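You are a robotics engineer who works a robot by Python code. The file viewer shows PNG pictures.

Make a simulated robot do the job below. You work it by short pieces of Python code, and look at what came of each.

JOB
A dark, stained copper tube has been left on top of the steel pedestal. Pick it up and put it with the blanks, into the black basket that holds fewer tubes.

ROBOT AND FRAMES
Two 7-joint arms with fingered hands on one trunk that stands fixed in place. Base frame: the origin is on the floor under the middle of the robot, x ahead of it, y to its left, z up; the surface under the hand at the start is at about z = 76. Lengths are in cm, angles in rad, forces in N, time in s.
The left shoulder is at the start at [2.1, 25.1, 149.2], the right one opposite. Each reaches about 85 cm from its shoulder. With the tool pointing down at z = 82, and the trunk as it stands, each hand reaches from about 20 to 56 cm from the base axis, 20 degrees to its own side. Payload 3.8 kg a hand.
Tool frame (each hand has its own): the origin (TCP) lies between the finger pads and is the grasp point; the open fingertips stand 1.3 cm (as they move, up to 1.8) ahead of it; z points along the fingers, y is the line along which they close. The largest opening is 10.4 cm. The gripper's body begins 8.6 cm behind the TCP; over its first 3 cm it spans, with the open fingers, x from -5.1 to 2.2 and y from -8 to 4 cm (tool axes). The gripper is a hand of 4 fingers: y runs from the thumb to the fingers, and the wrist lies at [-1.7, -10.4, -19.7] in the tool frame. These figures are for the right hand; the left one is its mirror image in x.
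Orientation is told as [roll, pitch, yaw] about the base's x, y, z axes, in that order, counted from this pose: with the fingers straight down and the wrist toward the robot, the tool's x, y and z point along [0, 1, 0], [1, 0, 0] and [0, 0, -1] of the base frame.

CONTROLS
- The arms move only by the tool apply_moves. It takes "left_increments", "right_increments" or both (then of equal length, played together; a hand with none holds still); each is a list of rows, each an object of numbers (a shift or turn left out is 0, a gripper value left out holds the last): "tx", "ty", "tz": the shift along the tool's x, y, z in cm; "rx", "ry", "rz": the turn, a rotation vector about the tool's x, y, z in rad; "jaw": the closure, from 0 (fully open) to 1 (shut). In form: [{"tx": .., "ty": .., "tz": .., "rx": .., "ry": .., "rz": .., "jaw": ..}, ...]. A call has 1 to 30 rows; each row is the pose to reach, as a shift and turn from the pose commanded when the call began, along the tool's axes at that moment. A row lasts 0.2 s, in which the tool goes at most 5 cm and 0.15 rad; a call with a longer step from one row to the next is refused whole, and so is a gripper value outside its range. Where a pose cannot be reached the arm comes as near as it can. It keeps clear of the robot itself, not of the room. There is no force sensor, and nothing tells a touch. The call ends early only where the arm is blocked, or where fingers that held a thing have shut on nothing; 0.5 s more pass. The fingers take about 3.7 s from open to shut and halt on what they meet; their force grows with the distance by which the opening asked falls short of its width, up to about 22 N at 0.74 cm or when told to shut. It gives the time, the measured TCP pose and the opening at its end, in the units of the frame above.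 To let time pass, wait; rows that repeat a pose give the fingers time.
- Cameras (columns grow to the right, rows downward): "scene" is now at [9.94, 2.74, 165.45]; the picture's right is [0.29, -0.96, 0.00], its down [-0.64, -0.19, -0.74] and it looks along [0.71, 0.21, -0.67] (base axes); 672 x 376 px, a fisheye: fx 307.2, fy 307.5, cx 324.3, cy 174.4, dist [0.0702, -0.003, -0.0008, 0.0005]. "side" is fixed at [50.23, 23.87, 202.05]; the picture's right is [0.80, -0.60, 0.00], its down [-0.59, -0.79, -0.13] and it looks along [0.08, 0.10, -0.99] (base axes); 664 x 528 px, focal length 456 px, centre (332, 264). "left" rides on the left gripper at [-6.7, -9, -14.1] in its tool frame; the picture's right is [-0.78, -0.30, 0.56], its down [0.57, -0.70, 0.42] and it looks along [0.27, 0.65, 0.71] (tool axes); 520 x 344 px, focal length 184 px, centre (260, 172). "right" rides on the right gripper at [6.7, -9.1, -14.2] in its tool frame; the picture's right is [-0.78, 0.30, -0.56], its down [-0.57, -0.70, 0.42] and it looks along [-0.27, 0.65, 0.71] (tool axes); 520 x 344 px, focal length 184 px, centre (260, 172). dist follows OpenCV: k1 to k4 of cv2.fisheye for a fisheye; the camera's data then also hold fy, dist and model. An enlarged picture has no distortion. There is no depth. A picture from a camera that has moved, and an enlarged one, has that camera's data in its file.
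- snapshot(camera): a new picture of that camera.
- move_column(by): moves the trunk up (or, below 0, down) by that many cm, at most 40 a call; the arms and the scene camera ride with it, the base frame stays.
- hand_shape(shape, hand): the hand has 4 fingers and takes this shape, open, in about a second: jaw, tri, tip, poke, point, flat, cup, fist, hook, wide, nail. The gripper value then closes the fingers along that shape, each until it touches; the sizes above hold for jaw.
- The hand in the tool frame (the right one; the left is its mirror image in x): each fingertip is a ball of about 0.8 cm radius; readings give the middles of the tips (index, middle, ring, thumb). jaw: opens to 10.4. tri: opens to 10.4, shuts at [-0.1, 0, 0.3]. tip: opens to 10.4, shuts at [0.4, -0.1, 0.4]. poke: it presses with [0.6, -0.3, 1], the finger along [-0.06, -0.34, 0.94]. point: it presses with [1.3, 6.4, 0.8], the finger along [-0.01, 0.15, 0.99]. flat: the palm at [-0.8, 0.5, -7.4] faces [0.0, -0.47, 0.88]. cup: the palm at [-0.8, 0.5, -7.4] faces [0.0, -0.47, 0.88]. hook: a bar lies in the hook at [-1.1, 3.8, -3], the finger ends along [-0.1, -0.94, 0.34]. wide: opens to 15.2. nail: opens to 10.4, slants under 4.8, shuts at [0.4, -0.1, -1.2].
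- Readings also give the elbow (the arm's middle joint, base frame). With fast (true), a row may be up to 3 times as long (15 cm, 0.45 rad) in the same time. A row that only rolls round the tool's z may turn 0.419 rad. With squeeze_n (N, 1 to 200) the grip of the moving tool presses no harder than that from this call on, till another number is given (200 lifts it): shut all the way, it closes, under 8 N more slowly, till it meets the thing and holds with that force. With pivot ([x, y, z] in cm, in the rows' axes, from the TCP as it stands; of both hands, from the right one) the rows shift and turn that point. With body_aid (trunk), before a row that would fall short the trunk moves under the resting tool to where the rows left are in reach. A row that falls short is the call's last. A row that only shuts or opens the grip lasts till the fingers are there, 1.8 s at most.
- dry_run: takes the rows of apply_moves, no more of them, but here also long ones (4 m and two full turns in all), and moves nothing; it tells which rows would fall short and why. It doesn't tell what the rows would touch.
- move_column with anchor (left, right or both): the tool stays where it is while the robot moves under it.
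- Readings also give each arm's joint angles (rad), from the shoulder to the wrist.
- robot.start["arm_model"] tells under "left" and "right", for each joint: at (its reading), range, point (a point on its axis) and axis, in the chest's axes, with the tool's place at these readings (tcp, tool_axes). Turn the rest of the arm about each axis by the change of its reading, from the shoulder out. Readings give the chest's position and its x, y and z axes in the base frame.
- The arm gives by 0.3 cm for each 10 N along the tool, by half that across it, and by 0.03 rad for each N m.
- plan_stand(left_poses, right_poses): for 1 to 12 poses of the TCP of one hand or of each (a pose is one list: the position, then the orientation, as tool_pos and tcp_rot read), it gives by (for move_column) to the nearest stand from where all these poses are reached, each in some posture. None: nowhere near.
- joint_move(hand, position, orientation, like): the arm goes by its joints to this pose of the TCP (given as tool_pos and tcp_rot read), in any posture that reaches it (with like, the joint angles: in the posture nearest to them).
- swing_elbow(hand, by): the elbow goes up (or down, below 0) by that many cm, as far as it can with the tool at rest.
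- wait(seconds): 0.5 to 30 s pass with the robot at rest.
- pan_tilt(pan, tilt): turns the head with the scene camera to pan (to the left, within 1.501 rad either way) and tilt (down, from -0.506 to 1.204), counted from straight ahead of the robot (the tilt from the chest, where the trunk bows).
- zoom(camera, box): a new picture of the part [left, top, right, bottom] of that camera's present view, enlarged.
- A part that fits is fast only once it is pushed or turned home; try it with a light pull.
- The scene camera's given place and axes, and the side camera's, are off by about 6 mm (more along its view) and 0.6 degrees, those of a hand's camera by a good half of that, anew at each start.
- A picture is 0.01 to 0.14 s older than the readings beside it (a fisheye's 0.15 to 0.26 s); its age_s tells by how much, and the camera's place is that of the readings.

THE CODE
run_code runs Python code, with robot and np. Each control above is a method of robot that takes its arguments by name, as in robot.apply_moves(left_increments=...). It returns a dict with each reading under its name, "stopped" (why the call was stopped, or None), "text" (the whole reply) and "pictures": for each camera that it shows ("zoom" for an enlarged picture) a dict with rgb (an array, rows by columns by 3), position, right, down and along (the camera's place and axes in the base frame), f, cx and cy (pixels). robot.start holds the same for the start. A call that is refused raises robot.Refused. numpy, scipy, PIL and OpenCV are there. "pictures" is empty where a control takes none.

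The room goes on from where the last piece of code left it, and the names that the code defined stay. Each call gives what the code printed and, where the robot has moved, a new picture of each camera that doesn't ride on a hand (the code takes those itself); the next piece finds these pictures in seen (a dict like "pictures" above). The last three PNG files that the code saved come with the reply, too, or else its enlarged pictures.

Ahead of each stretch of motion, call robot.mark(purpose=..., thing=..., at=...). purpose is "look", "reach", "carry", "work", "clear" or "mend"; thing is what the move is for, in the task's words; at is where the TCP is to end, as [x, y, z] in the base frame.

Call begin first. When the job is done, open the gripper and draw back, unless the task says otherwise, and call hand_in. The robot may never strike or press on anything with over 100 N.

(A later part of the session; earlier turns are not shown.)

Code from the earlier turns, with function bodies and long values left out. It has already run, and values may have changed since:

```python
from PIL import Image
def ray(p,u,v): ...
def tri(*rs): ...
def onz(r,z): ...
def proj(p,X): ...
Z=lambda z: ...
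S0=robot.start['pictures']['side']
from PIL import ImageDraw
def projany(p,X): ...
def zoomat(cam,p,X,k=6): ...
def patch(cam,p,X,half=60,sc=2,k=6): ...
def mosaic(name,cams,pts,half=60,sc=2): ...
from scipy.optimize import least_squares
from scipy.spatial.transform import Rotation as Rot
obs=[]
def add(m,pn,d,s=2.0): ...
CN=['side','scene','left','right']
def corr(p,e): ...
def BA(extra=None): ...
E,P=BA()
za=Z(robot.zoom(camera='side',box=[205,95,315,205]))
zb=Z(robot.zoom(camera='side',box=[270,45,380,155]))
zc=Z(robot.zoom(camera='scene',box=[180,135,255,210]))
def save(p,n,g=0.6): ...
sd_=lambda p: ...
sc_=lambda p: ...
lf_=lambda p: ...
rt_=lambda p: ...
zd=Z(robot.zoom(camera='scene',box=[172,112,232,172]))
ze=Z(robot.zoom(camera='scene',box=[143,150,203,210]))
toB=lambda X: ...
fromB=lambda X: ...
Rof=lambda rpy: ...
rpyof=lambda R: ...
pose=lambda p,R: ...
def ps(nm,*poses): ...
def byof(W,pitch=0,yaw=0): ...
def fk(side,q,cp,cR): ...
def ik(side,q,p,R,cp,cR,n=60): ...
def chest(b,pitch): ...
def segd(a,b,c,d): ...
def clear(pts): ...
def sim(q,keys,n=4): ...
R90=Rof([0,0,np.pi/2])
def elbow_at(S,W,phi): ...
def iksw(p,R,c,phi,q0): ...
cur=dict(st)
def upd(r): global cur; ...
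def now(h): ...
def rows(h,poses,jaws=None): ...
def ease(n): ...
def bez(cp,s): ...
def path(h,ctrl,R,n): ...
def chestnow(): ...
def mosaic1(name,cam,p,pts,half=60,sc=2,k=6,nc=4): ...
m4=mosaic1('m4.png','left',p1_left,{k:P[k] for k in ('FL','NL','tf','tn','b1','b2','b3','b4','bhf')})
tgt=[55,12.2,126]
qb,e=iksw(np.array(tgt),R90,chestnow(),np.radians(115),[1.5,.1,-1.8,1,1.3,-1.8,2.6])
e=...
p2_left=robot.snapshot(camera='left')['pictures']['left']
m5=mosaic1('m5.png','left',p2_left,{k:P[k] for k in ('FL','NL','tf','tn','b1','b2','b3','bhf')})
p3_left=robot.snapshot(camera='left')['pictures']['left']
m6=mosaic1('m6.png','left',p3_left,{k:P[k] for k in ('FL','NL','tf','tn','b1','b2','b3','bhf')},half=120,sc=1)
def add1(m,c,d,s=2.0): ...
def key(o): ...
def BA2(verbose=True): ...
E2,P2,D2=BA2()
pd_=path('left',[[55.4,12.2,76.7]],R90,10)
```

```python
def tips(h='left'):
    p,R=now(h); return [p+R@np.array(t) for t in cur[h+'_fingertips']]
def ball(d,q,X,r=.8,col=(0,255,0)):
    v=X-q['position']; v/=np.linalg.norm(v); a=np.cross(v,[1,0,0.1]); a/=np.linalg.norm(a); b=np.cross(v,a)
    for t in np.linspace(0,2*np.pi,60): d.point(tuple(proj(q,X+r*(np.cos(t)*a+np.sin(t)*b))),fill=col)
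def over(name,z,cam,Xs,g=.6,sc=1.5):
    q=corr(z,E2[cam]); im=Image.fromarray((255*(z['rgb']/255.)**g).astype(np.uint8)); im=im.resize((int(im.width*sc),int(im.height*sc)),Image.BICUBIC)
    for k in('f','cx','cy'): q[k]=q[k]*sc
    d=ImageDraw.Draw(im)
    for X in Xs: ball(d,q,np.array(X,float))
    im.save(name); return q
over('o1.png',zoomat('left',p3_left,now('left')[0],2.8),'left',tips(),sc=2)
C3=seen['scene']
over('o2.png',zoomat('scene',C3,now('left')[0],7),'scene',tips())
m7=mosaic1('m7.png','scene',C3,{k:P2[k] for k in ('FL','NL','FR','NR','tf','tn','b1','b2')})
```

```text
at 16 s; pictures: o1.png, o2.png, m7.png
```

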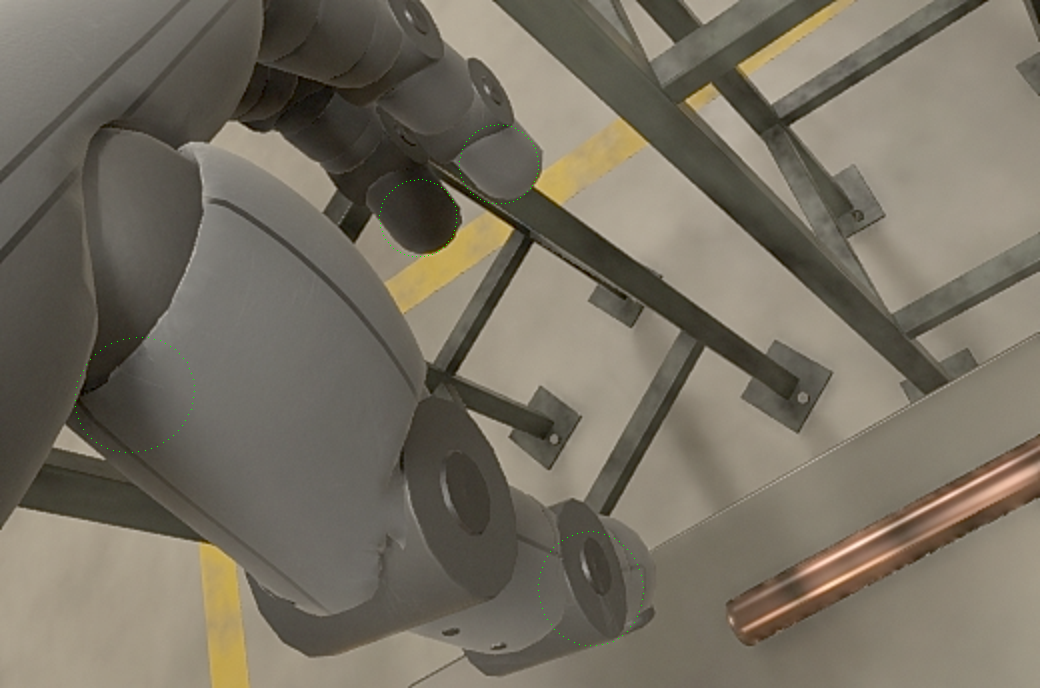

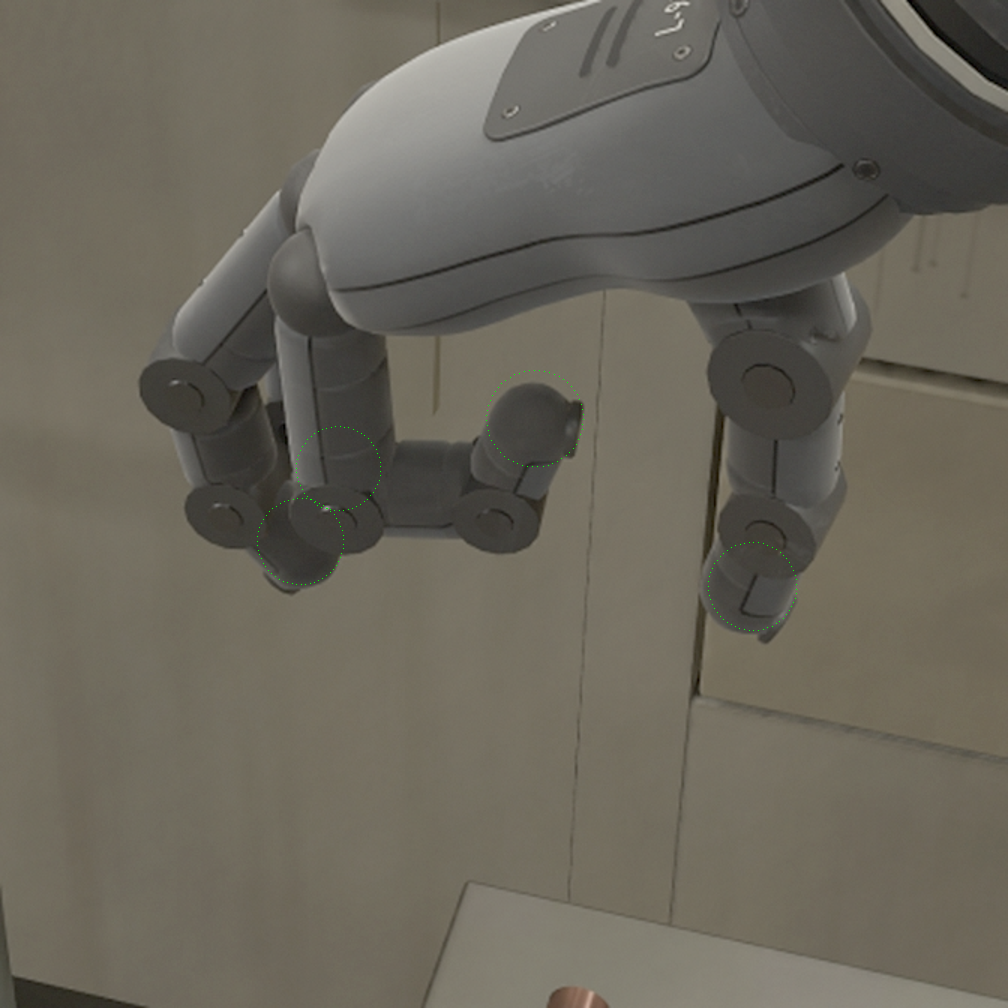

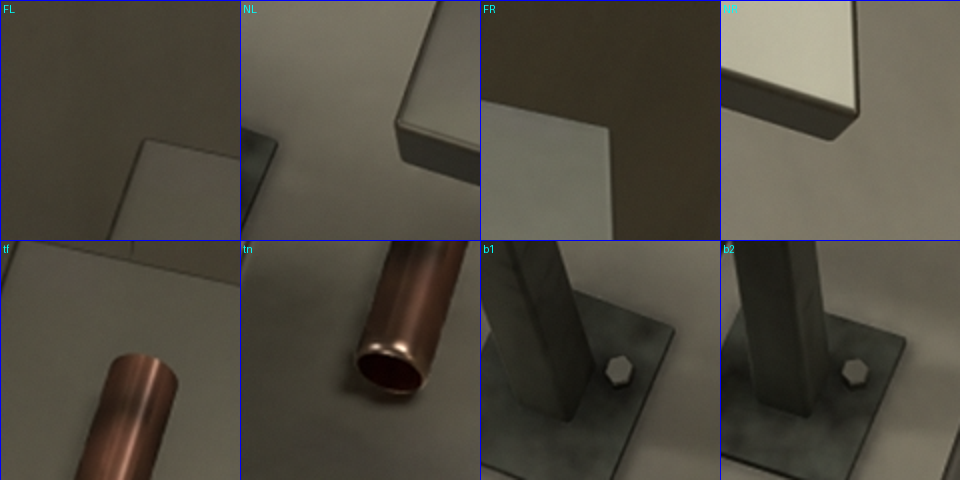

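```python
add1(m7,'scene',dict(FL=(143,138),NL=(394,123),FR=(610,128),NR=(859,114),tf=(144,375),tn=(392,371),b1=(620,369),b2=(856,372)))
E2,P2,D2=BA2()
mid=(P2['tf']+P2['tn'])/2; zs=P2['FL'][2]
assert abs(zs-75.8)<.35
G=np.array([mid[0]-.3,mid[1],zs+1.38]); print(G)
robot.mark(purpose='reach',thing='dark, stained copper tube',at=[float(a) for a in G])
pd_=path('left',[G+[0,0,5],G],R90,12)
upd(robot.apply_moves(left_increments=rows('left',pd_,list(np.linspace(.41,.6,7))+[.6]*5)))
p4_left=robot.snapshot(camera='left')['pictures']['left']; C4=robot.snapshot(camera='scene')['pictures']['scene']
q1=over('o1.png',zoomat('left',p4_left,now('left')[0],2.4),'left',tips()+[P2['tf'],P2['tn']],sc=2)
q2=over('o2.png',zoomat('scene',C4,now('left')[0],8),'scene',tips()+[P2['tf'],P2['tn']])
```

```text
rms 0.401123265195924 max 1.4783253198591606
side [-0.24  0.46 -0.03] [-0.22  0.2   0.12]
scene [-0.55 -0.18 -0.83] [0.2  0.03 0.2 ]
left [ 0.42 -0.16 -0.71] [ 0.15 -0.11 -0.41]
right [-0.37  0.15 -0.27] [-0.1  -0.06 -0.25]
left [ 26.  40. 151.] [-0.02  0.01  0.03] [-0.02  0.03 -0.02]
left [ 50.  14. 142.] [ 0.07 -0.02 -0.06] [0.02 0.04 0.01]
left [ 62.   3. 113.] [-0.02  0.02 -0.04] [ 0.01 -0.03 -0.1 ]
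left [ 62.   3. 140.] [ 0.04 -0.04  0.02] [ 0.04 -0.07 -0.01]
right [ 41.   6. 153.] [-0.06  0.02 -0.02] [-0.03 -0.02 -0.08]
scene [ 10.   3. 165.] [-0.03  0.01 -0.05] [0.02 0.02 0.02]
scene [ 14.   2. 138.] [ 0.   -0.02  0.03] [ 0.   -0.02 -0.  ]
FL [65.88 16.   75.74] [0.16 0.15 0.24]
FR [ 65.87 -15.75  75.76] [0.21 0.21 0.24]
NL [34.11 15.97 75.77] [0.17 0.17 0.24]
NR [ 34.14 -15.78  75.78] [0.21 0.21 0.24]
b1 [54.3  37.96  1.28] [0.24 0.25 0.36]
b2 [83.28 37.    1.28] [0.27 0.25 0.36]
b3 [39.39 48.28  1.28] [0.24 0.26 0.36]
b4 [14.79 33.1   1.28] [0.26 0.28 0.36]
bhf [ 83.58  40.2  113.42] [0.17 0.15 0.25]
bhn [ 51.2   41.3  112.28] [0.13 0.12 0.26]
tf [61.99 12.08 76.62] [0.16 0.16 0.24]
tn [48.93 12.06 76.57] [0.16 0.16 0.24]
[55.16 12.07 77.12]
time: 19.2
left_tool_pos: [55.19, 12.22, 77.2]
left_tcp_rot: [0.0, -0.002, 1.568]
left_opening: 4.25
left_shape: tri
left_fingertips: [[-0.86, 2.79, 0.39], [1.06, 2.73, 0.51], [3.01, -0.72, -5.4], [-0.01, -2.98, 0.31]]
left_joint angles: [1.306, -0.028, -1.892, 0.833, 1.136, -1.651, 2.571]
left_elbow: [34.96, 21.39, 110.24]
right_tool_pos: [47.31, -18.55, 111.93]
right_tcp_rot: [-0.001, 0.003, -0.002]
right_opening: 10.38
right_shape: jaw
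right_fingertips: [[1.24, 5.86, 0.26], [-1.08, 5.96, 0.43], [-3.54, 5.93, -0.09], [-0.01, -6.04, 0.12]]
right_joint angles: [1.646, 0.852, -1.223, 2.204, -2.0, 1.682, -1.885]
right_elbow: [28.16, -47.82, 122.96]
left joints allow a turn about the tool's z of: [3.665, -0.349]
trunk travel left (down, up): [-37.2, 38.4]
chest position: [3.32, -0.15, 122.15]
chest axes: [[0.9967, 0.0001, -0.0812], [0.0, 1.0, 0.001], [0.0812, -0.001, 0.9967]]
head pan, tilt: [0.29, 0.731]
at 19 s; pictures: scene, side, o1.png, o2.png
```

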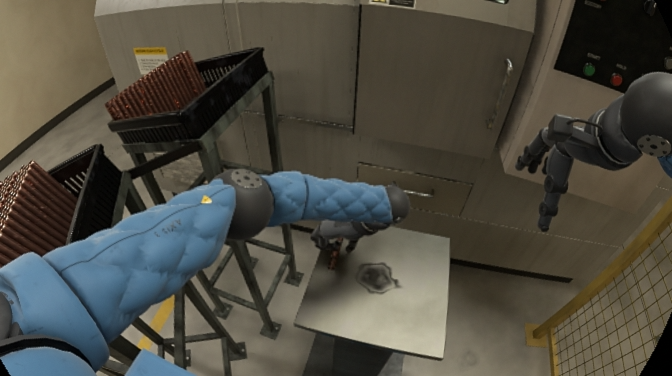

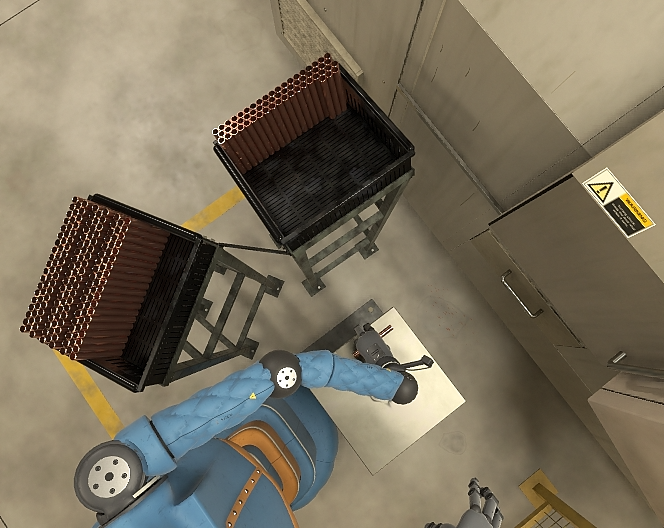

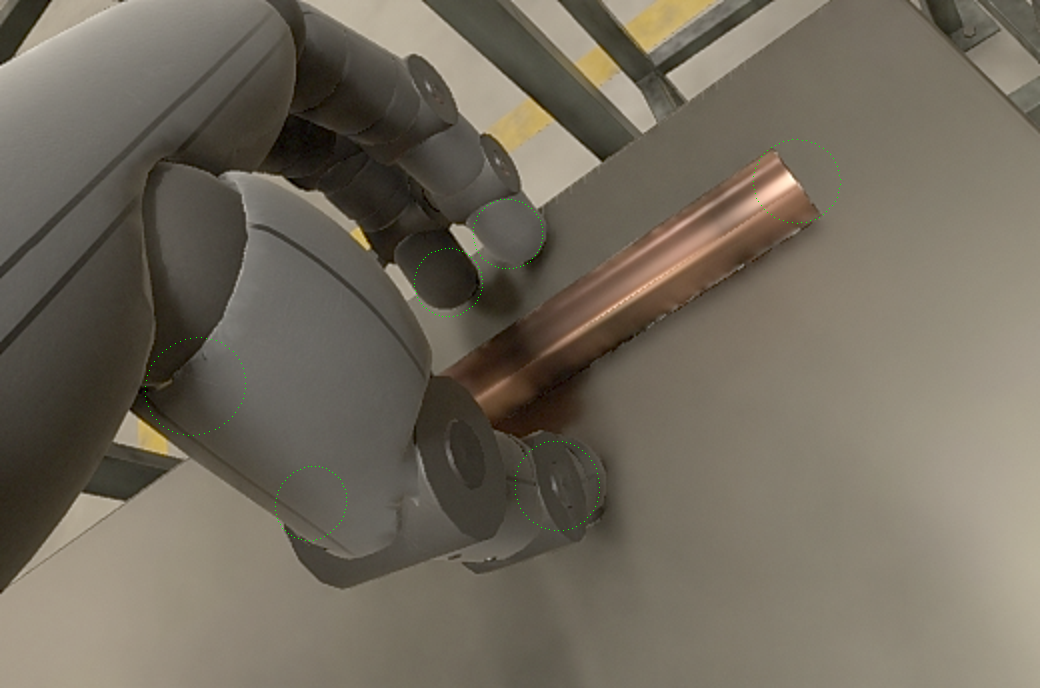

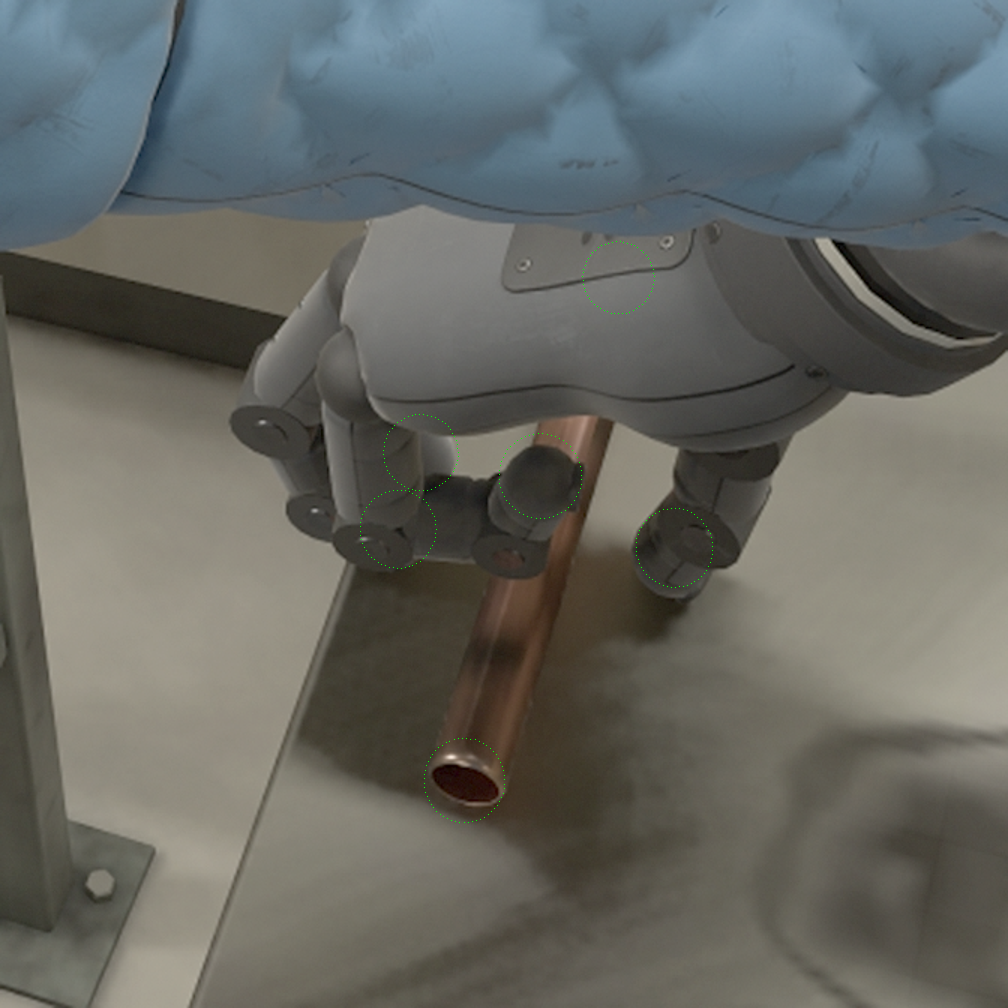

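```python
upd(robot.apply_moves(left_increments=[{'tz':.15,'jaw':.66},{'tz':.15,'jaw':1}],squeeze_n=10))
p5_left=robot.snapshot(camera='left')['pictures']['left']; C5=robot.snapshot(camera='scene')['pictures']['scene']
q1=over('o1.png',zoomat('left',p5_left,now('left')[0],2.4),'left',tips()+[P2['tf'],P2['tn']],sc=2)
q2=over('o2.png',zoomat('scene',C5,now('left')[0],8),'scene',tips()+[P2['tf'],P2['tn']])
```

```text
time: 20.2
left_tool_pos: [55.35, 12.4, 77.23]
left_tcp_rot: [-0.004, -0.01, 1.571]
left_opening: 2.79
left_shape: tri
left_fingertips: [[-0.9, 2.09, 0.34], [1.07, 1.97, 0.26], [2.92, -0.69, -5.98], [-0.07, -1.31, -0.04]]
left_joint angles: [1.304, -0.031, -1.895, 0.822, 1.133, -1.651, 2.569]
left_elbow: [35.01, 21.49, 110.46]
right_tool_pos: [47.36, -18.45, 111.91]
right_tcp_rot: [-0.001, 0.003, -0.002]
right_opening: 10.38
right_shape: jaw
right_fingertips: [[1.24, 5.86, 0.26], [-1.08, 5.96, 0.43], [-3.54, 5.93, -0.09], [-0.01, -6.04, 0.12]]
right_joint angles: [1.646, 0.852, -1.223, 2.204, -2.0, 1.682, -1.885]
right_elbow: [28.16, -47.82, 122.96]
left joints allow a turn about the tool's z of: [3.491, -0.175]
trunk travel left (down, up): [-37.2, 38.4]
chest position: [3.33, -0.11, 122.14]
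chest axes: [[0.9967, 0.0002, -0.0813], [-0.0001, 1.0, 0.0007], [0.0813, -0.0007, 0.9967]]
head pan, tilt: [0.29, 0.731]
at 20 s; pictures: scene, side, o1.png, o2.png
```

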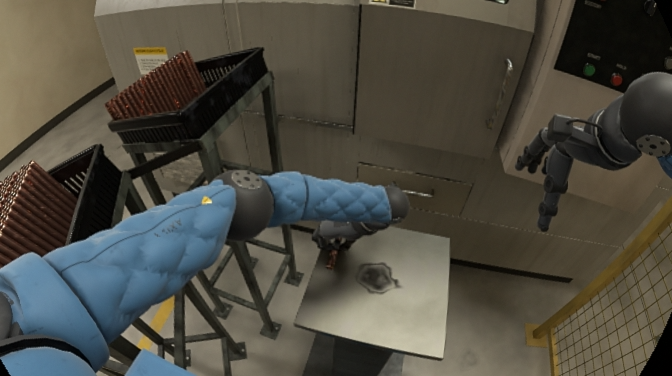

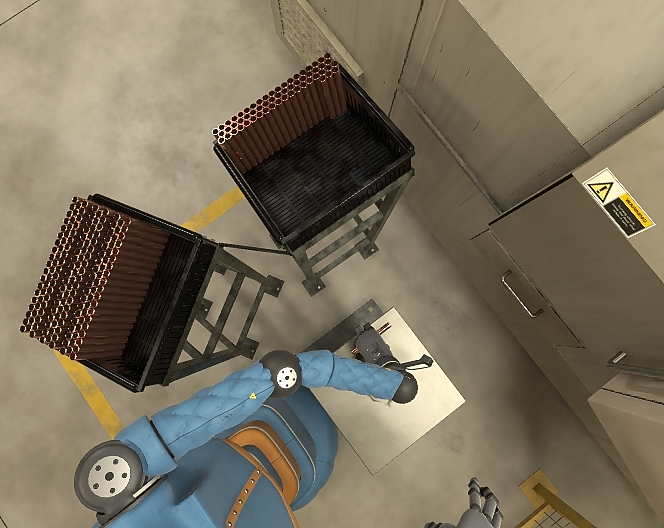

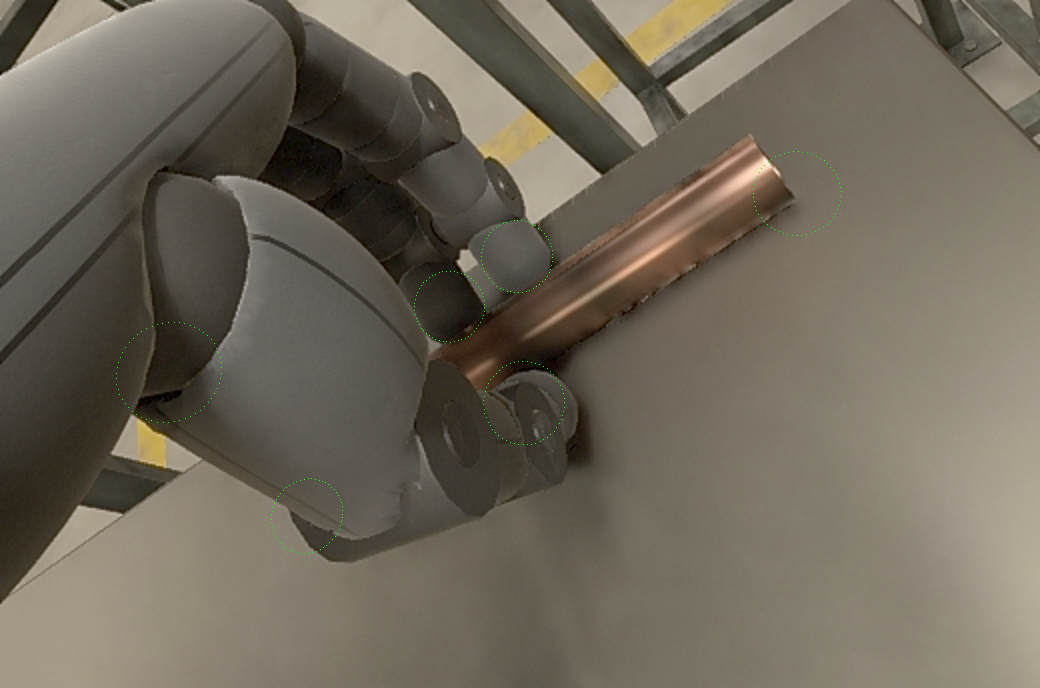

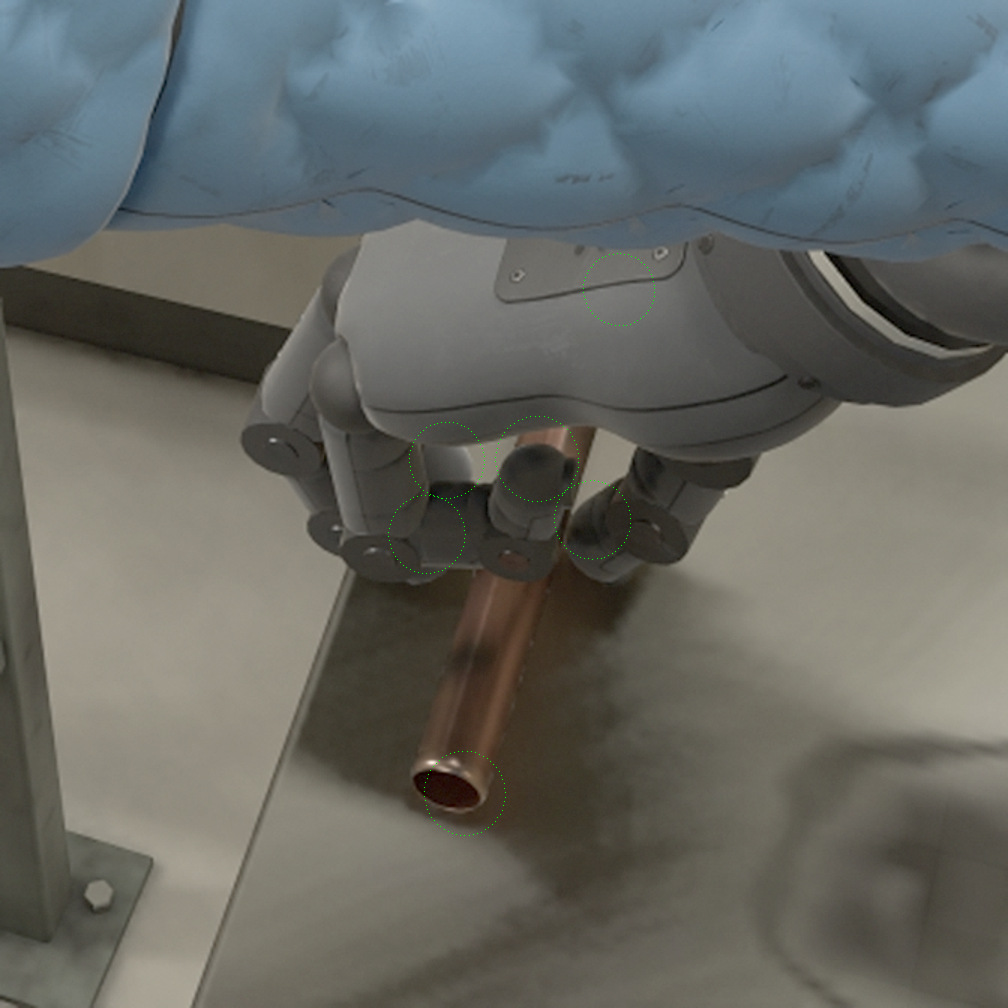

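```python
E=E2;P=P2
T={}
T['r1_1']=tri(ray(sd_(za),117,175),ray(sc_(ze),135,305))
T['r3_1']=tri(ray(sd_(za),147,217),ray(sc_(ze),191,308))
T['r3_7']=tri(ray(sd_(za),329,95),ray(sc_(ze),386,126))
T['r1_18']=tri(ray(sd_(zb),343,52),ray(sc_(zd),372,177))
T['lowrim near']=tri(ray(sd_(za),106,227),ray(sc_(ze),141,440))
T['foot']=tri(ray(sd_(zb),371,355),ray(sc_(zc),403,229))
ex=T['r1_18'][0]-T['r1_1'][0]; ex/=np.linalg.norm(ex)
ey=T['lowrim near'][0]-P['bhn']; ey-=ex*(ey@ex); ey/=np.linalg.norm(ey); ez=np.cross(ex,ey)
RB=np.array([ex,ey,ez]).T; OB=P['bhn']; Rpl=RB@R90
print(RB.T); 
for k,v in T.items(): print(k,toB(v[0]),v[1])
PL=fromB([9.3,17.8,-7.1]); print(PL,rpyof(Rpl))
robot.mark(purpose='carry',thing='dark, stained copper tube',at=[float(a) for a in PL])
upd(robot.apply_moves(left_increments=[{'tz':-z,'jaw':1} for z in (.12,.25,.45,.8,1.4,2.2,3.2,4.2)]))
p6_left=robot.snapshot(camera='left')['pictures']['left']; C6=robot.snapshot(camera='scene')['pictures']['scene']
q1=over('o1.png',zoomat('left',p6_left,now('left')[0],2.4),'left',tips(),sc=2)
q2=over('o2.png',zoomat('scene',C6,now('left')[0],8),'scene',tips())
```

```text
[[ 1.   -0.04  0.03]
 [ 0.04  0.97 -0.24]
 [-0.02  0.24  0.97]]
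r1_1 [ 1.72 28.26  4.64] [0.01 0.01]
r3_1 [ 1.74 25.54  4.61] [0. 0.]
r3_7 [11.29 25.36  4.75] [0. 0.]
r1_18 [30.53 28.26  4.64] [0. 0.]
lowrim near [-0.11 30.18  0.  ] [0.01 0.01]
foot [26.2  23.53 -8.62] [0.07 0.07]
[ 61.41  56.5  101.39] [-0.03  0.24  1.53]
time: 22.4
left_tool_pos: [55.27, 12.29, 81.08]
left_tcp_rot: [0.001, -0.004, 1.567]
left_opening: 1.48
left_shape: tri
left_fingertips: [[-0.78, 1.55, 0.43], [1.11, 1.45, 0.27], [2.99, -0.4, -6.37], [-0.11, -1.16, 0.18]]
left_joint angles: [1.351, 0.038, -1.805, 0.972, 1.107, -1.758, 2.594]
left_elbow: [35.64, 23.6, 111.9]
right_tool_pos: [47.39, -18.49, 111.9]
right_tcp_rot: [-0.001, 0.003, -0.002]
right_opening: 10.38
right_shape: jaw
right_fingertips: [[1.24, 5.86, 0.26], [-1.08, 5.96, 0.43], [-3.54, 5.93, -0.09], [-0.01, -6.04, 0.12]]
right_joint angles: [1.646, 0.852, -1.223, 2.206, -2.0, 1.682, -1.885]
right_elbow: [28.19, -47.62, 123.12]
left joints allow a turn about the tool's z of: [2.443, -0.524]
trunk travel left (down, up): [-37.2, 38.4]
chest position: [3.39, -0.13, 122.16]
chest axes: [[0.9967, 0.0001, -0.0817], [0.0, 1.0, 0.0008], [0.0817, -0.0008, 0.9967]]
head pan, tilt: [0.29, 0.731]
at 22 s; pictures: scene, side, o1.png, o2.png
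```

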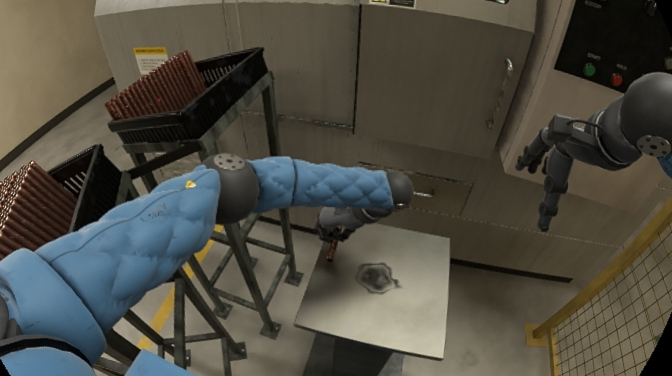

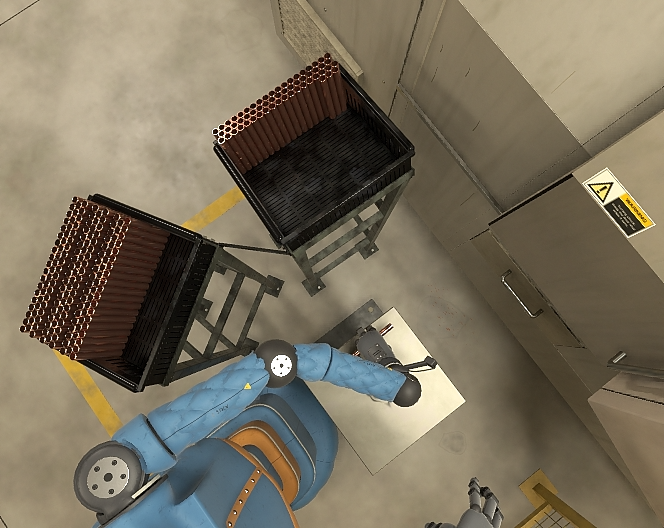

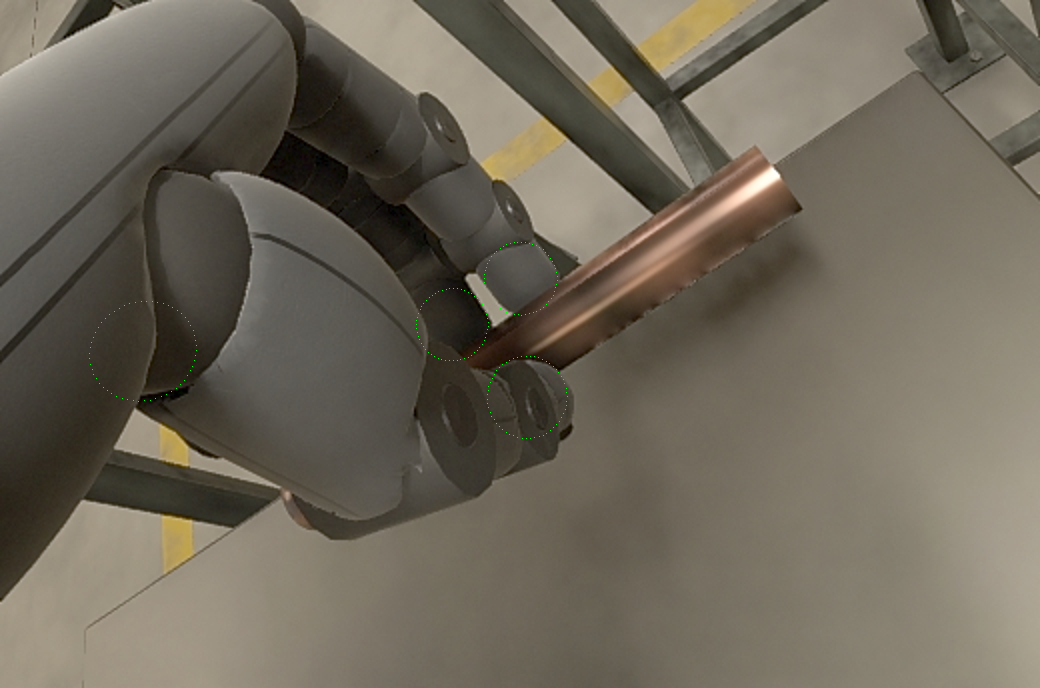

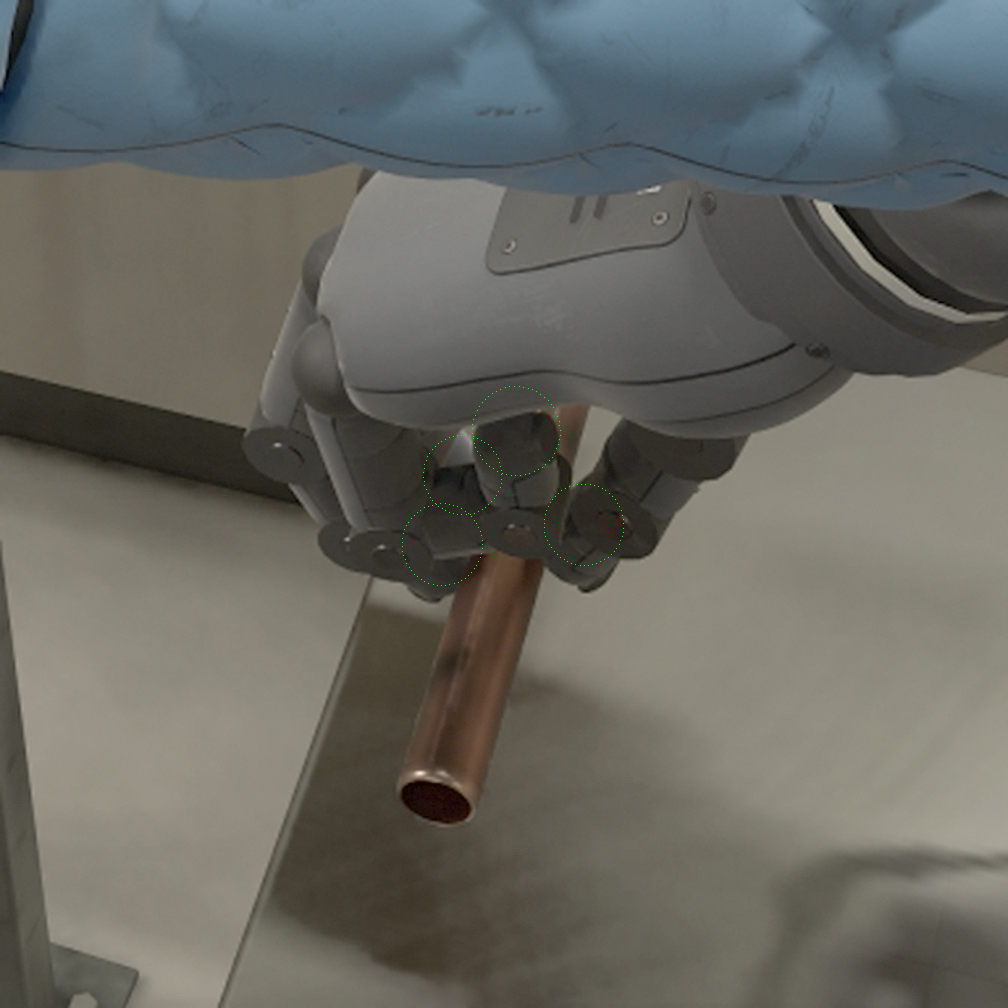

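```python
p,R=now('left')
Xn,e=tri(ray(q2,437,803),ray(q1,303,503)); print('near end in tool',(Xn-p)@R,e)
o,d=ray(q1,779,179)
ts=np.linspace(10,25,1501); X=o+ts[:,None]*d; L=np.linalg.norm(X-Xn,axis=1)
for zt in (.4,.7,1.0,1.3):
    i=np.argmin(abs(((X-p)@R)[:,2]-zt)); print((X[i]-p)@R,L[i])
q3=over('o3.png',zoomat('side',S0,p,7),'side',tips())
from scipy.interpolate import CubicSpline, PchipInterpolator
def spline(keys,n,prof=None):
    p0=np.r_[cur['left_tool_pos'],cur['left_tcp_rot']]; K=np.array([p0]+[np.r_[a,b] for a,b in keys])
    u=np.r_[0,np.cumsum(np.linalg.norm(np.diff(K[:,:3],axis=0),axis=1))]; f=CubicSpline(u/u[-1],K,bc_type='natural')
    return [(f(s)[:3],Rof(f(s)[3:])) for s in (ease(n) if prof is None else prof)]
rims=[(np.array([12.3,34.6,112.]),np.array([39.1,53,110.7])),(P['bhn'],T['lowrim near'][0]),(P['bhn'],P['bhf'])]
HP=np.array([[6.4,0,1.6],[-7,0,1.6],[0,0,1.6],[0,4,0],[0,5.7,-3.5],[4,4,-3],[0,-4,-1],[-6.7,-9,-14.1],[1.7,-10.4,-19.7]])
def simp(poses):
    q=np.array(cur['left_joint angles']); c=chestnow()
    for p,R in poses:
        q,e=ik('left',q,p,R,*c); pts=fk('left',q,*c)[2]
        hc=min(segd(p+R@h,p+R@h,*r) for h in HP for r in rims)
        print(p,'q',q,'e%.2f'%e,'elb',pts[3],'r%.1f'%np.linalg.norm(pts[5]-pts[1]),clear(pts),'hand %.1f'%hc)
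rp=rpyof(Rpl)
keys=[([56.5,18,97],[.15,-.08,1.55]),([59,28,113],[.36,-.17,1.53]),([60.5,42,119],[.36,-.15,1.53]),([61.2,53.5,115],[.28,-.08,1.53]),(fromB([9.3,17.5,-1]),rp)]
car=spline(keys,28); simp(car)
print(robot.dry_run(left_increments=rows('left',car))['text'])
```

```text
near end in tool [ 6.53 -0.01  0.71] [0.02 0.02]
[-6.56 -0.    0.4 ] 13.093071923222697
[-6.55  0.19  0.7 ] 13.078671141898274
[-6.54  0.38  1.  ] 13.073621414973575
[-6.52  0.58  1.3 ] 13.078482900022793
[55.28 12.37 81.33] q [ 1.35  0.04 -1.81  0.96  1.11 -1.75  2.58] e0.00 elb [ 35.75  23.11 112.  ] r57.7 [12.73 23.87 23.87] hand 36.0
[55.33 12.62 82.07] q [ 1.37  0.05 -1.8   0.98  1.11 -1.77  2.57] e0.00 elb [ 35.9   23.45 112.42] r57.5 [12.72 23.51 23.51] hand 35.2
[55.4  13.02 83.26] q [ 1.39  0.07 -1.79  1.    1.13 -1.79  2.57] e0.00 elb [ 36.12  23.97 113.09] r57.2 [12.72 22.99 22.99] hand 34.1
[55.5  13.55 84.85] q [ 1.41  0.09 -1.79  1.03  1.14 -1.82  2.55] e0.00 elb [ 36.37  24.61 113.98] r56.8 [12.74 22.39 22.39] hand 32.5
[55.62 14.22 86.81] q [ 1.45  0.11 -1.78  1.06  1.16 -1.86  2.53] e0.00 elb [ 36.63  25.32 115.07] r56.4 [12.8 21.8 21.8] hand 30.6
[55.78 15.02 89.11] q [ 1.49  0.13 -1.76  1.09  1.19 -1.91  2.51] e0.00 elb [ 36.87  26.03 116.34] r56.1 [12.89 21.33 21.33] hand 28.4
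[55.98 15.95 91.69] q [ 1.53  0.15 -1.75  1.11  1.21 -1.95  2.47] e0.00 elb [ 37.07  26.68 117.77] r55.9 [13.03 21.07 21.07] hand 26.0
[56.24 17.02 94.53] q [ 1.6   0.16 -1.79  1.11  1.28 -1.98  2.43] e0.00 elb [ 37.27  27.05 120.02] r55.9 [13.4  21.38 21.38] hand 23.4
[56.57 18.24 97.58] q [ 1.7   0.16 -1.88  1.09  1.4  -1.98  2.37] e0.00 elb [ 37.34  27.   122.96] r56.1 [13.94 22.53 22.53] hand 20.7
[ 56.98  19.64 100.78] q [ 1.8   0.14 -1.99  1.04  1.51 -1.98  2.28] e0.00 elb [ 37.17  26.54 125.84] r56.7 [14.49 24.2  24.2 ] hand 17.9
[ 57.46  21.26 104.05] q [ 1.89  0.11 -2.11  0.97  1.62 -1.98  2.16] e0.00 elb [ 36.8   25.74 128.42] r57.6 [14.95 26.03 26.03] hand 15.2
[ 57.98  23.17 107.26] q [ 1.97  0.07 -2.24  0.89  1.71 -1.98  2.03] e0.00 elb [ 36.34  24.82 130.47] r58.5 [15.29 27.63 27.63] hand 12.8
[ 58.51  25.43 110.3 ] q [ 2.02  0.04 -2.37  0.8   1.79 -1.98  1.88] e0.00 elb [ 35.93  24.11 131.87] r59.4 [15.49 28.66 28.66] hand 10.7
[ 59.01  28.08 113.07] q [ 2.05  0.04 -2.48  0.71  1.83 -1.98  1.74] e0.00 elb [ 35.66  24.06 132.7 ] r60.2 [15.56 28.94 28.94] hand 9.1
[ 59.46  31.14 115.44] q [ 2.07  0.06 -2.52  0.64  1.82 -1.98  1.62] e0.00 elb [ 35.49  24.96 133.18] r60.7 [15.54 28.54 28.54] hand 6.9
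[ 59.85  34.54 117.28] q [ 2.08  0.1  -2.54  0.58  1.78 -1.96  1.52] e0.00 elb [ 35.38  26.24 133.4 ] r61.1 [15.48 27.79 27.79] hand 5.9
[ 60.19  38.15 118.49] q [ 2.07  0.14 -2.54  0.51  1.73 -1.94  1.42] e0.00 elb [ 35.39  27.58 133.09] r61.5 [15.34 26.7  26.7 ] hand 2.9
[ 60.49  41.84 118.99] q [ 2.03  0.17 -2.54  0.39  1.68 -1.91  1.31] e0.00 elb [ 35.7   28.47 131.89] r62.0 [15.13 25.16 25.16] hand 2.7
[ 60.75  45.47 118.79] q [ 1.95  0.17 -2.53  0.19  1.63 -1.87  1.17] e0.01 elb [ 36.4   28.5  129.31] r62.3 [14.77 22.96 22.96] hand 5.5
[ 60.96  48.77 117.95] q [ 1.99  0.26 -2.52  0.32  1.62 -1.81  1.22] e0.02 elb [ 35.64  31.37 130.44] r62.1 [14.63 21.98 21.98] hand 6.7
[ 61.11  51.52 116.59] q [ 1.98  0.31 -2.51  0.32  1.62 -1.75  1.21] e0.02 elb [ 35.37  33.02 129.92] r62.1 [14.35 20.58 20.58] hand 7.8
[ 61.2   53.62 114.88] q [ 1.95  0.36 -2.48  0.29  1.65 -1.69  1.19] e0.02 elb [ 35.21  34.3  129.02] r62.2 [14.03 19.26 19.26] hand 6.5
[ 61.25  55.07 112.99] q [ 1.93  0.41 -2.44  0.26  1.69 -1.62  1.19] e0.00 elb [ 34.9   35.67 128.3 ] r62.2 [13.71 18.31 18.31] hand 4.8
[ 61.26  56.08 111.17] q [ 1.99  0.53 -2.42  0.47  1.71 -1.54  1.3 ] e0.00 elb [ 32.96  39.23 129.82] r61.7 [13.61 18.8  18.8 ] hand 3.5
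[ 61.26  56.79 109.6 ] q [ 2.01  0.61 -2.39  0.56  1.73 -1.47  1.35] e0.00 elb [ 31.64  41.46 129.99] r61.2 [13.4  18.85 18.85] hand 3.0
[ 61.26  57.29 108.4 ] q [ 2.02  0.66 -2.37  0.61  1.75 -1.42  1.38] e0.00 elb [ 30.69  42.95 129.81] r60.9 [13.2  18.72 18.87] hand 3.3
[ 61.25  57.59 107.64] q [ 2.02  0.7  -2.35  0.63  1.77 -1.39  1.39] e0.00 elb [ 30.13  43.81 129.59] r60.8 [13.06 18.53 18.89] hand 3.8
[ 61.25  57.69 107.38] q [ 2.02  0.71 -2.35  0.64  1.77 -1.38  1.39] e0.00 elb [ 29.94  44.09 129.5 ] r60.7 [13.01 18.44 18.9 ] hand 3.9
left hand would fall short: row 20, 21, 22 (row 20: the arm is stretched; short by 3.5 cm and 0.0 rad; another posture of the arm reaches the last pose; with body_aid the robot looks for a place from which the rows are in reach)
left fingertips at the last pose, as now bent (base frame): [[62.1, 58.9, 106.7], [60.2, 58.9, 106.7], [58.1, 58.8, 113.6], [61.3, 56.3, 107.5]]
at 22 s; pictures: scene, side, o3.png
```

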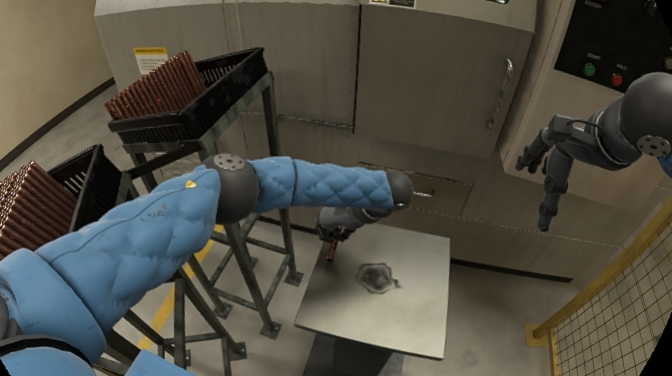

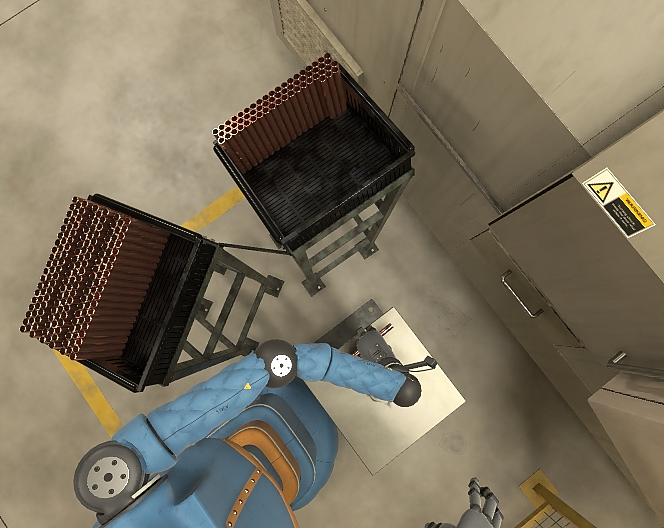

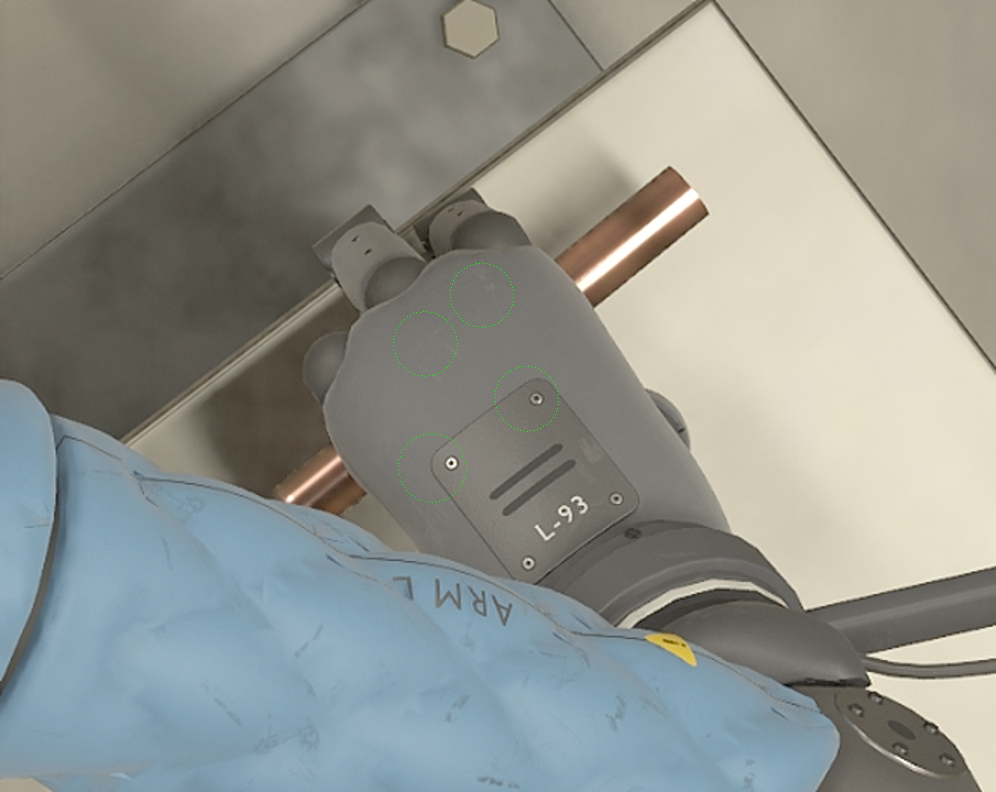

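```python
Xf,e=tri(ray(q1,779,179),ray(q3,690,189)); print('far end in tool',(Xf-p)@R,e)
keys=[([54.5,17.5,98],[.2,-.17,1.45]),([55.5,27,114.5],[.36,-.36,1.36]),([58,41.5,121.5],[.36,-.36,1.36]),([60.6,53,116],[.28,-.24,1.43]),(fromB([9.4,17.6,-3.5]),rp+[0,-.03,0])]
print(rp)
def Rwp(roll,pitch,yaw): return Rot.from_euler('xy',[roll,pitch]).as_matrix()@Rof([0,0,yaw])
keys=[(k[0],rpyof(Rwp(*k[1]))) for k in keys[:-1]]+[(fromB([9.4,17.6,-3.5]),rp)]
car=spline(keys,28); simp(car)
print(robot.dry_run(left_increments=rows('left',car+[(PL,Rpl)]))['text'])
```

```text
far end in tool [-6.61  0.44  1.06] [0.08 0.08]
[-0.03  0.24  1.53]
[55.25 12.37 81.36] q [ 1.35  0.04 -1.81  0.97  1.1  -1.75  2.59] e0.00 elb [ 35.76  23.17 112.02] r57.6 [12.71 23.82 23.82] hand 35.9
[55.2  12.59 82.17] q [ 1.37  0.06 -1.81  1.01  1.1  -1.77  2.6 ] e0.00 elb [ 35.92  23.66 112.48] r57.2 [12.68 23.33 23.33] hand 35.2
[55.11 12.96 83.48] q [ 1.39  0.08 -1.81  1.07  1.1  -1.8   2.62] e0.00 elb [ 36.16  24.4  113.21] r56.4 [12.64 22.64 22.64] hand 33.9
[55.   13.45 85.23] q [ 1.42  0.11 -1.81  1.14  1.1  -1.84  2.64] e0.00 elb [ 36.43  25.31 114.2 ] r55.4 [12.62 21.86 21.86] hand 32.3
[54.88 14.07 87.39] q [ 1.46  0.14 -1.81  1.22  1.1  -1.88  2.66] e0.00 elb [ 36.68  26.31 115.42] r54.2 [12.64 21.11 21.11] hand 30.3
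[54.74 14.82 89.91] q [ 1.51  0.17 -1.81  1.3   1.1  -1.93  2.68] e0.00 elb [ 36.88  27.36 116.86] r52.9 [12.71 20.51 20.51] hand 28.0
[54.62 15.7  92.75] q [ 1.57  0.2  -1.82  1.39  1.12 -1.98  2.7 ] e0.00 elb [ 37.03  28.38 118.7 ] r51.5 [12.88 20.22 20.22] hand 25.5
[54.53 16.73 95.86] q [ 1.67  0.22 -1.9   1.47  1.19 -1.98  2.74] e0.00 elb [ 37.14  29.03 121.97] r50.0 [13.42 21.03 21.03] hand 22.9
[54.5  17.95 99.19] q [ 1.78  0.24 -1.96  1.54  1.25 -1.98  2.76] e0.00 elb [ 36.9   29.62 125.32] r48.6 [13.97 22.61 22.61] hand 20.3
[ 54.55  19.37 102.67] q [ 1.89  0.25 -2.02  1.61  1.29 -1.98  2.77] e0.00 elb [ 36.3   30.22 128.61] r47.3 [14.46 24.65 24.65] hand 17.9
[ 54.7   21.08 106.2 ] q [ 2.    0.28 -2.07  1.66  1.31 -1.98  2.76] e0.00 elb [ 35.36  31.   131.66] r46.1 [14.85 26.66 26.66] hand 15.8
[ 54.95  23.15 109.69] q [ 2.09  0.31 -2.11  1.71  1.31 -1.98  2.73] e0.00 elb [ 34.13  32.17 134.29] r45.2 [15.13 28.27 28.27] hand 14.1
[ 55.3   25.64 113.01] q [ 2.17  0.37 -2.14  1.75  1.29 -1.98  2.67] e0.00 elb [ 32.69  33.89 136.31] r44.4 [15.25 29.22 29.22] hand 12.0
[ 55.74  28.63 116.05] q [ 2.24  0.44 -2.16  1.77  1.25 -1.97  2.59] e0.00 elb [ 31.04  36.11 137.76] r43.9 [15.3 29.6 29.6] hand 10.3
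[ 56.28  32.07 118.62] q [ 2.31  0.52 -2.18  1.77  1.21 -1.94  2.5 ] e0.00 elb [ 29.23  38.51 138.7 ] r43.9 [15.29 29.47 29.47] hand 8.0
[ 56.92  35.82 120.48] q [ 2.36  0.59 -2.21  1.75  1.17 -1.89  2.39] e0.00 elb [ 27.54  40.78 139.03] r44.4 [15.22 28.78 28.78] hand 6.1
[ 57.64  39.73 121.42] q [ 2.38  0.66 -2.24  1.71  1.12 -1.84  2.29] e0.00 elb [ 26.21  42.72 138.8 ] r45.2 [15.12 27.48 27.48] hand 5.9
[ 58.46  43.65 121.3 ] q [ 2.39  0.72 -2.28  1.66  1.08 -1.78  2.21] e0.00 elb [ 25.38  44.24 138.11] r46.3 [14.93 25.52 25.52] hand 6.9
[ 59.28  47.3  120.23] q [ 2.37  0.76 -2.31  1.59  1.04 -1.71  2.14] e0.00 elb [ 25.03  45.36 137.1 ] r47.7 [14.72 23.13 23.13] hand 7.0
[ 60.    50.42 118.46] q [ 2.34  0.79 -2.33  1.51  1.03 -1.64  2.09] e0.00 elb [ 25.06  46.12 135.95] r49.2 [14.45 20.87 20.8 ] hand 6.4
[ 60.55  52.8  116.25] q [ 2.29  0.81 -2.33  1.42  1.07 -1.57  2.02] e0.00 elb [ 25.34  46.6  134.74] r51.0 [14.17 19.19 18.95] hand 5.3
[ 60.91  54.41 113.83] q [ 2.23  0.82 -2.31  1.31  1.14 -1.51  1.95] e0.00 elb [ 25.8   46.84 133.51] r52.8 [13.86 18.24 17.81] hand 4.0
[ 61.12  55.45 111.45] q [ 2.17  0.83 -2.27  1.19  1.24 -1.46  1.85] e0.00 elb [ 26.4   46.87 132.27] r54.7 [13.55 17.78 17.21] hand 3.3
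[ 61.25  56.14 109.28] q [ 2.11  0.82 -2.24  1.06  1.35 -1.43  1.75] e0.00 elb [ 27.15  46.68 130.99] r56.5 [13.21 17.54 17.02] hand 3.6
[ 61.33  56.61 107.46] q [ 2.04  0.8  -2.2   0.93  1.45 -1.41  1.64] e0.00 elb [ 27.99  46.28 129.74] r58.1 [12.9  17.19 17.1 ] hand 4.4
[ 61.38  56.92 106.09] q [ 1.98  0.78 -2.17  0.81  1.53 -1.4   1.54] e0.00 elb [ 28.82  45.74 128.62] r59.3 [12.62 16.72 17.18] hand 5.2
[ 61.41  57.11 105.23] q [ 1.94  0.76 -2.14  0.72  1.58 -1.4   1.47] e0.00 elb [ 29.48  45.22 127.79] r60.1 [12.42 16.32 16.95] hand 5.5
[ 61.42  57.18 104.94] q [ 1.92  0.75 -2.13  0.68  1.59 -1.4   1.45] e0.00 elb [ 29.74  44.99 127.47] r60.4 [12.35 16.15 16.84] hand 5.5
every row is in reach
left fingertips at the last pose, as now bent (base frame): [[62.3, 57.7, 100.7], [60.4, 57.7, 100.7], [58.2, 57.6, 107.6], [61.4, 55.1, 101.5]]
at 22 s; pictures: scene, side
```

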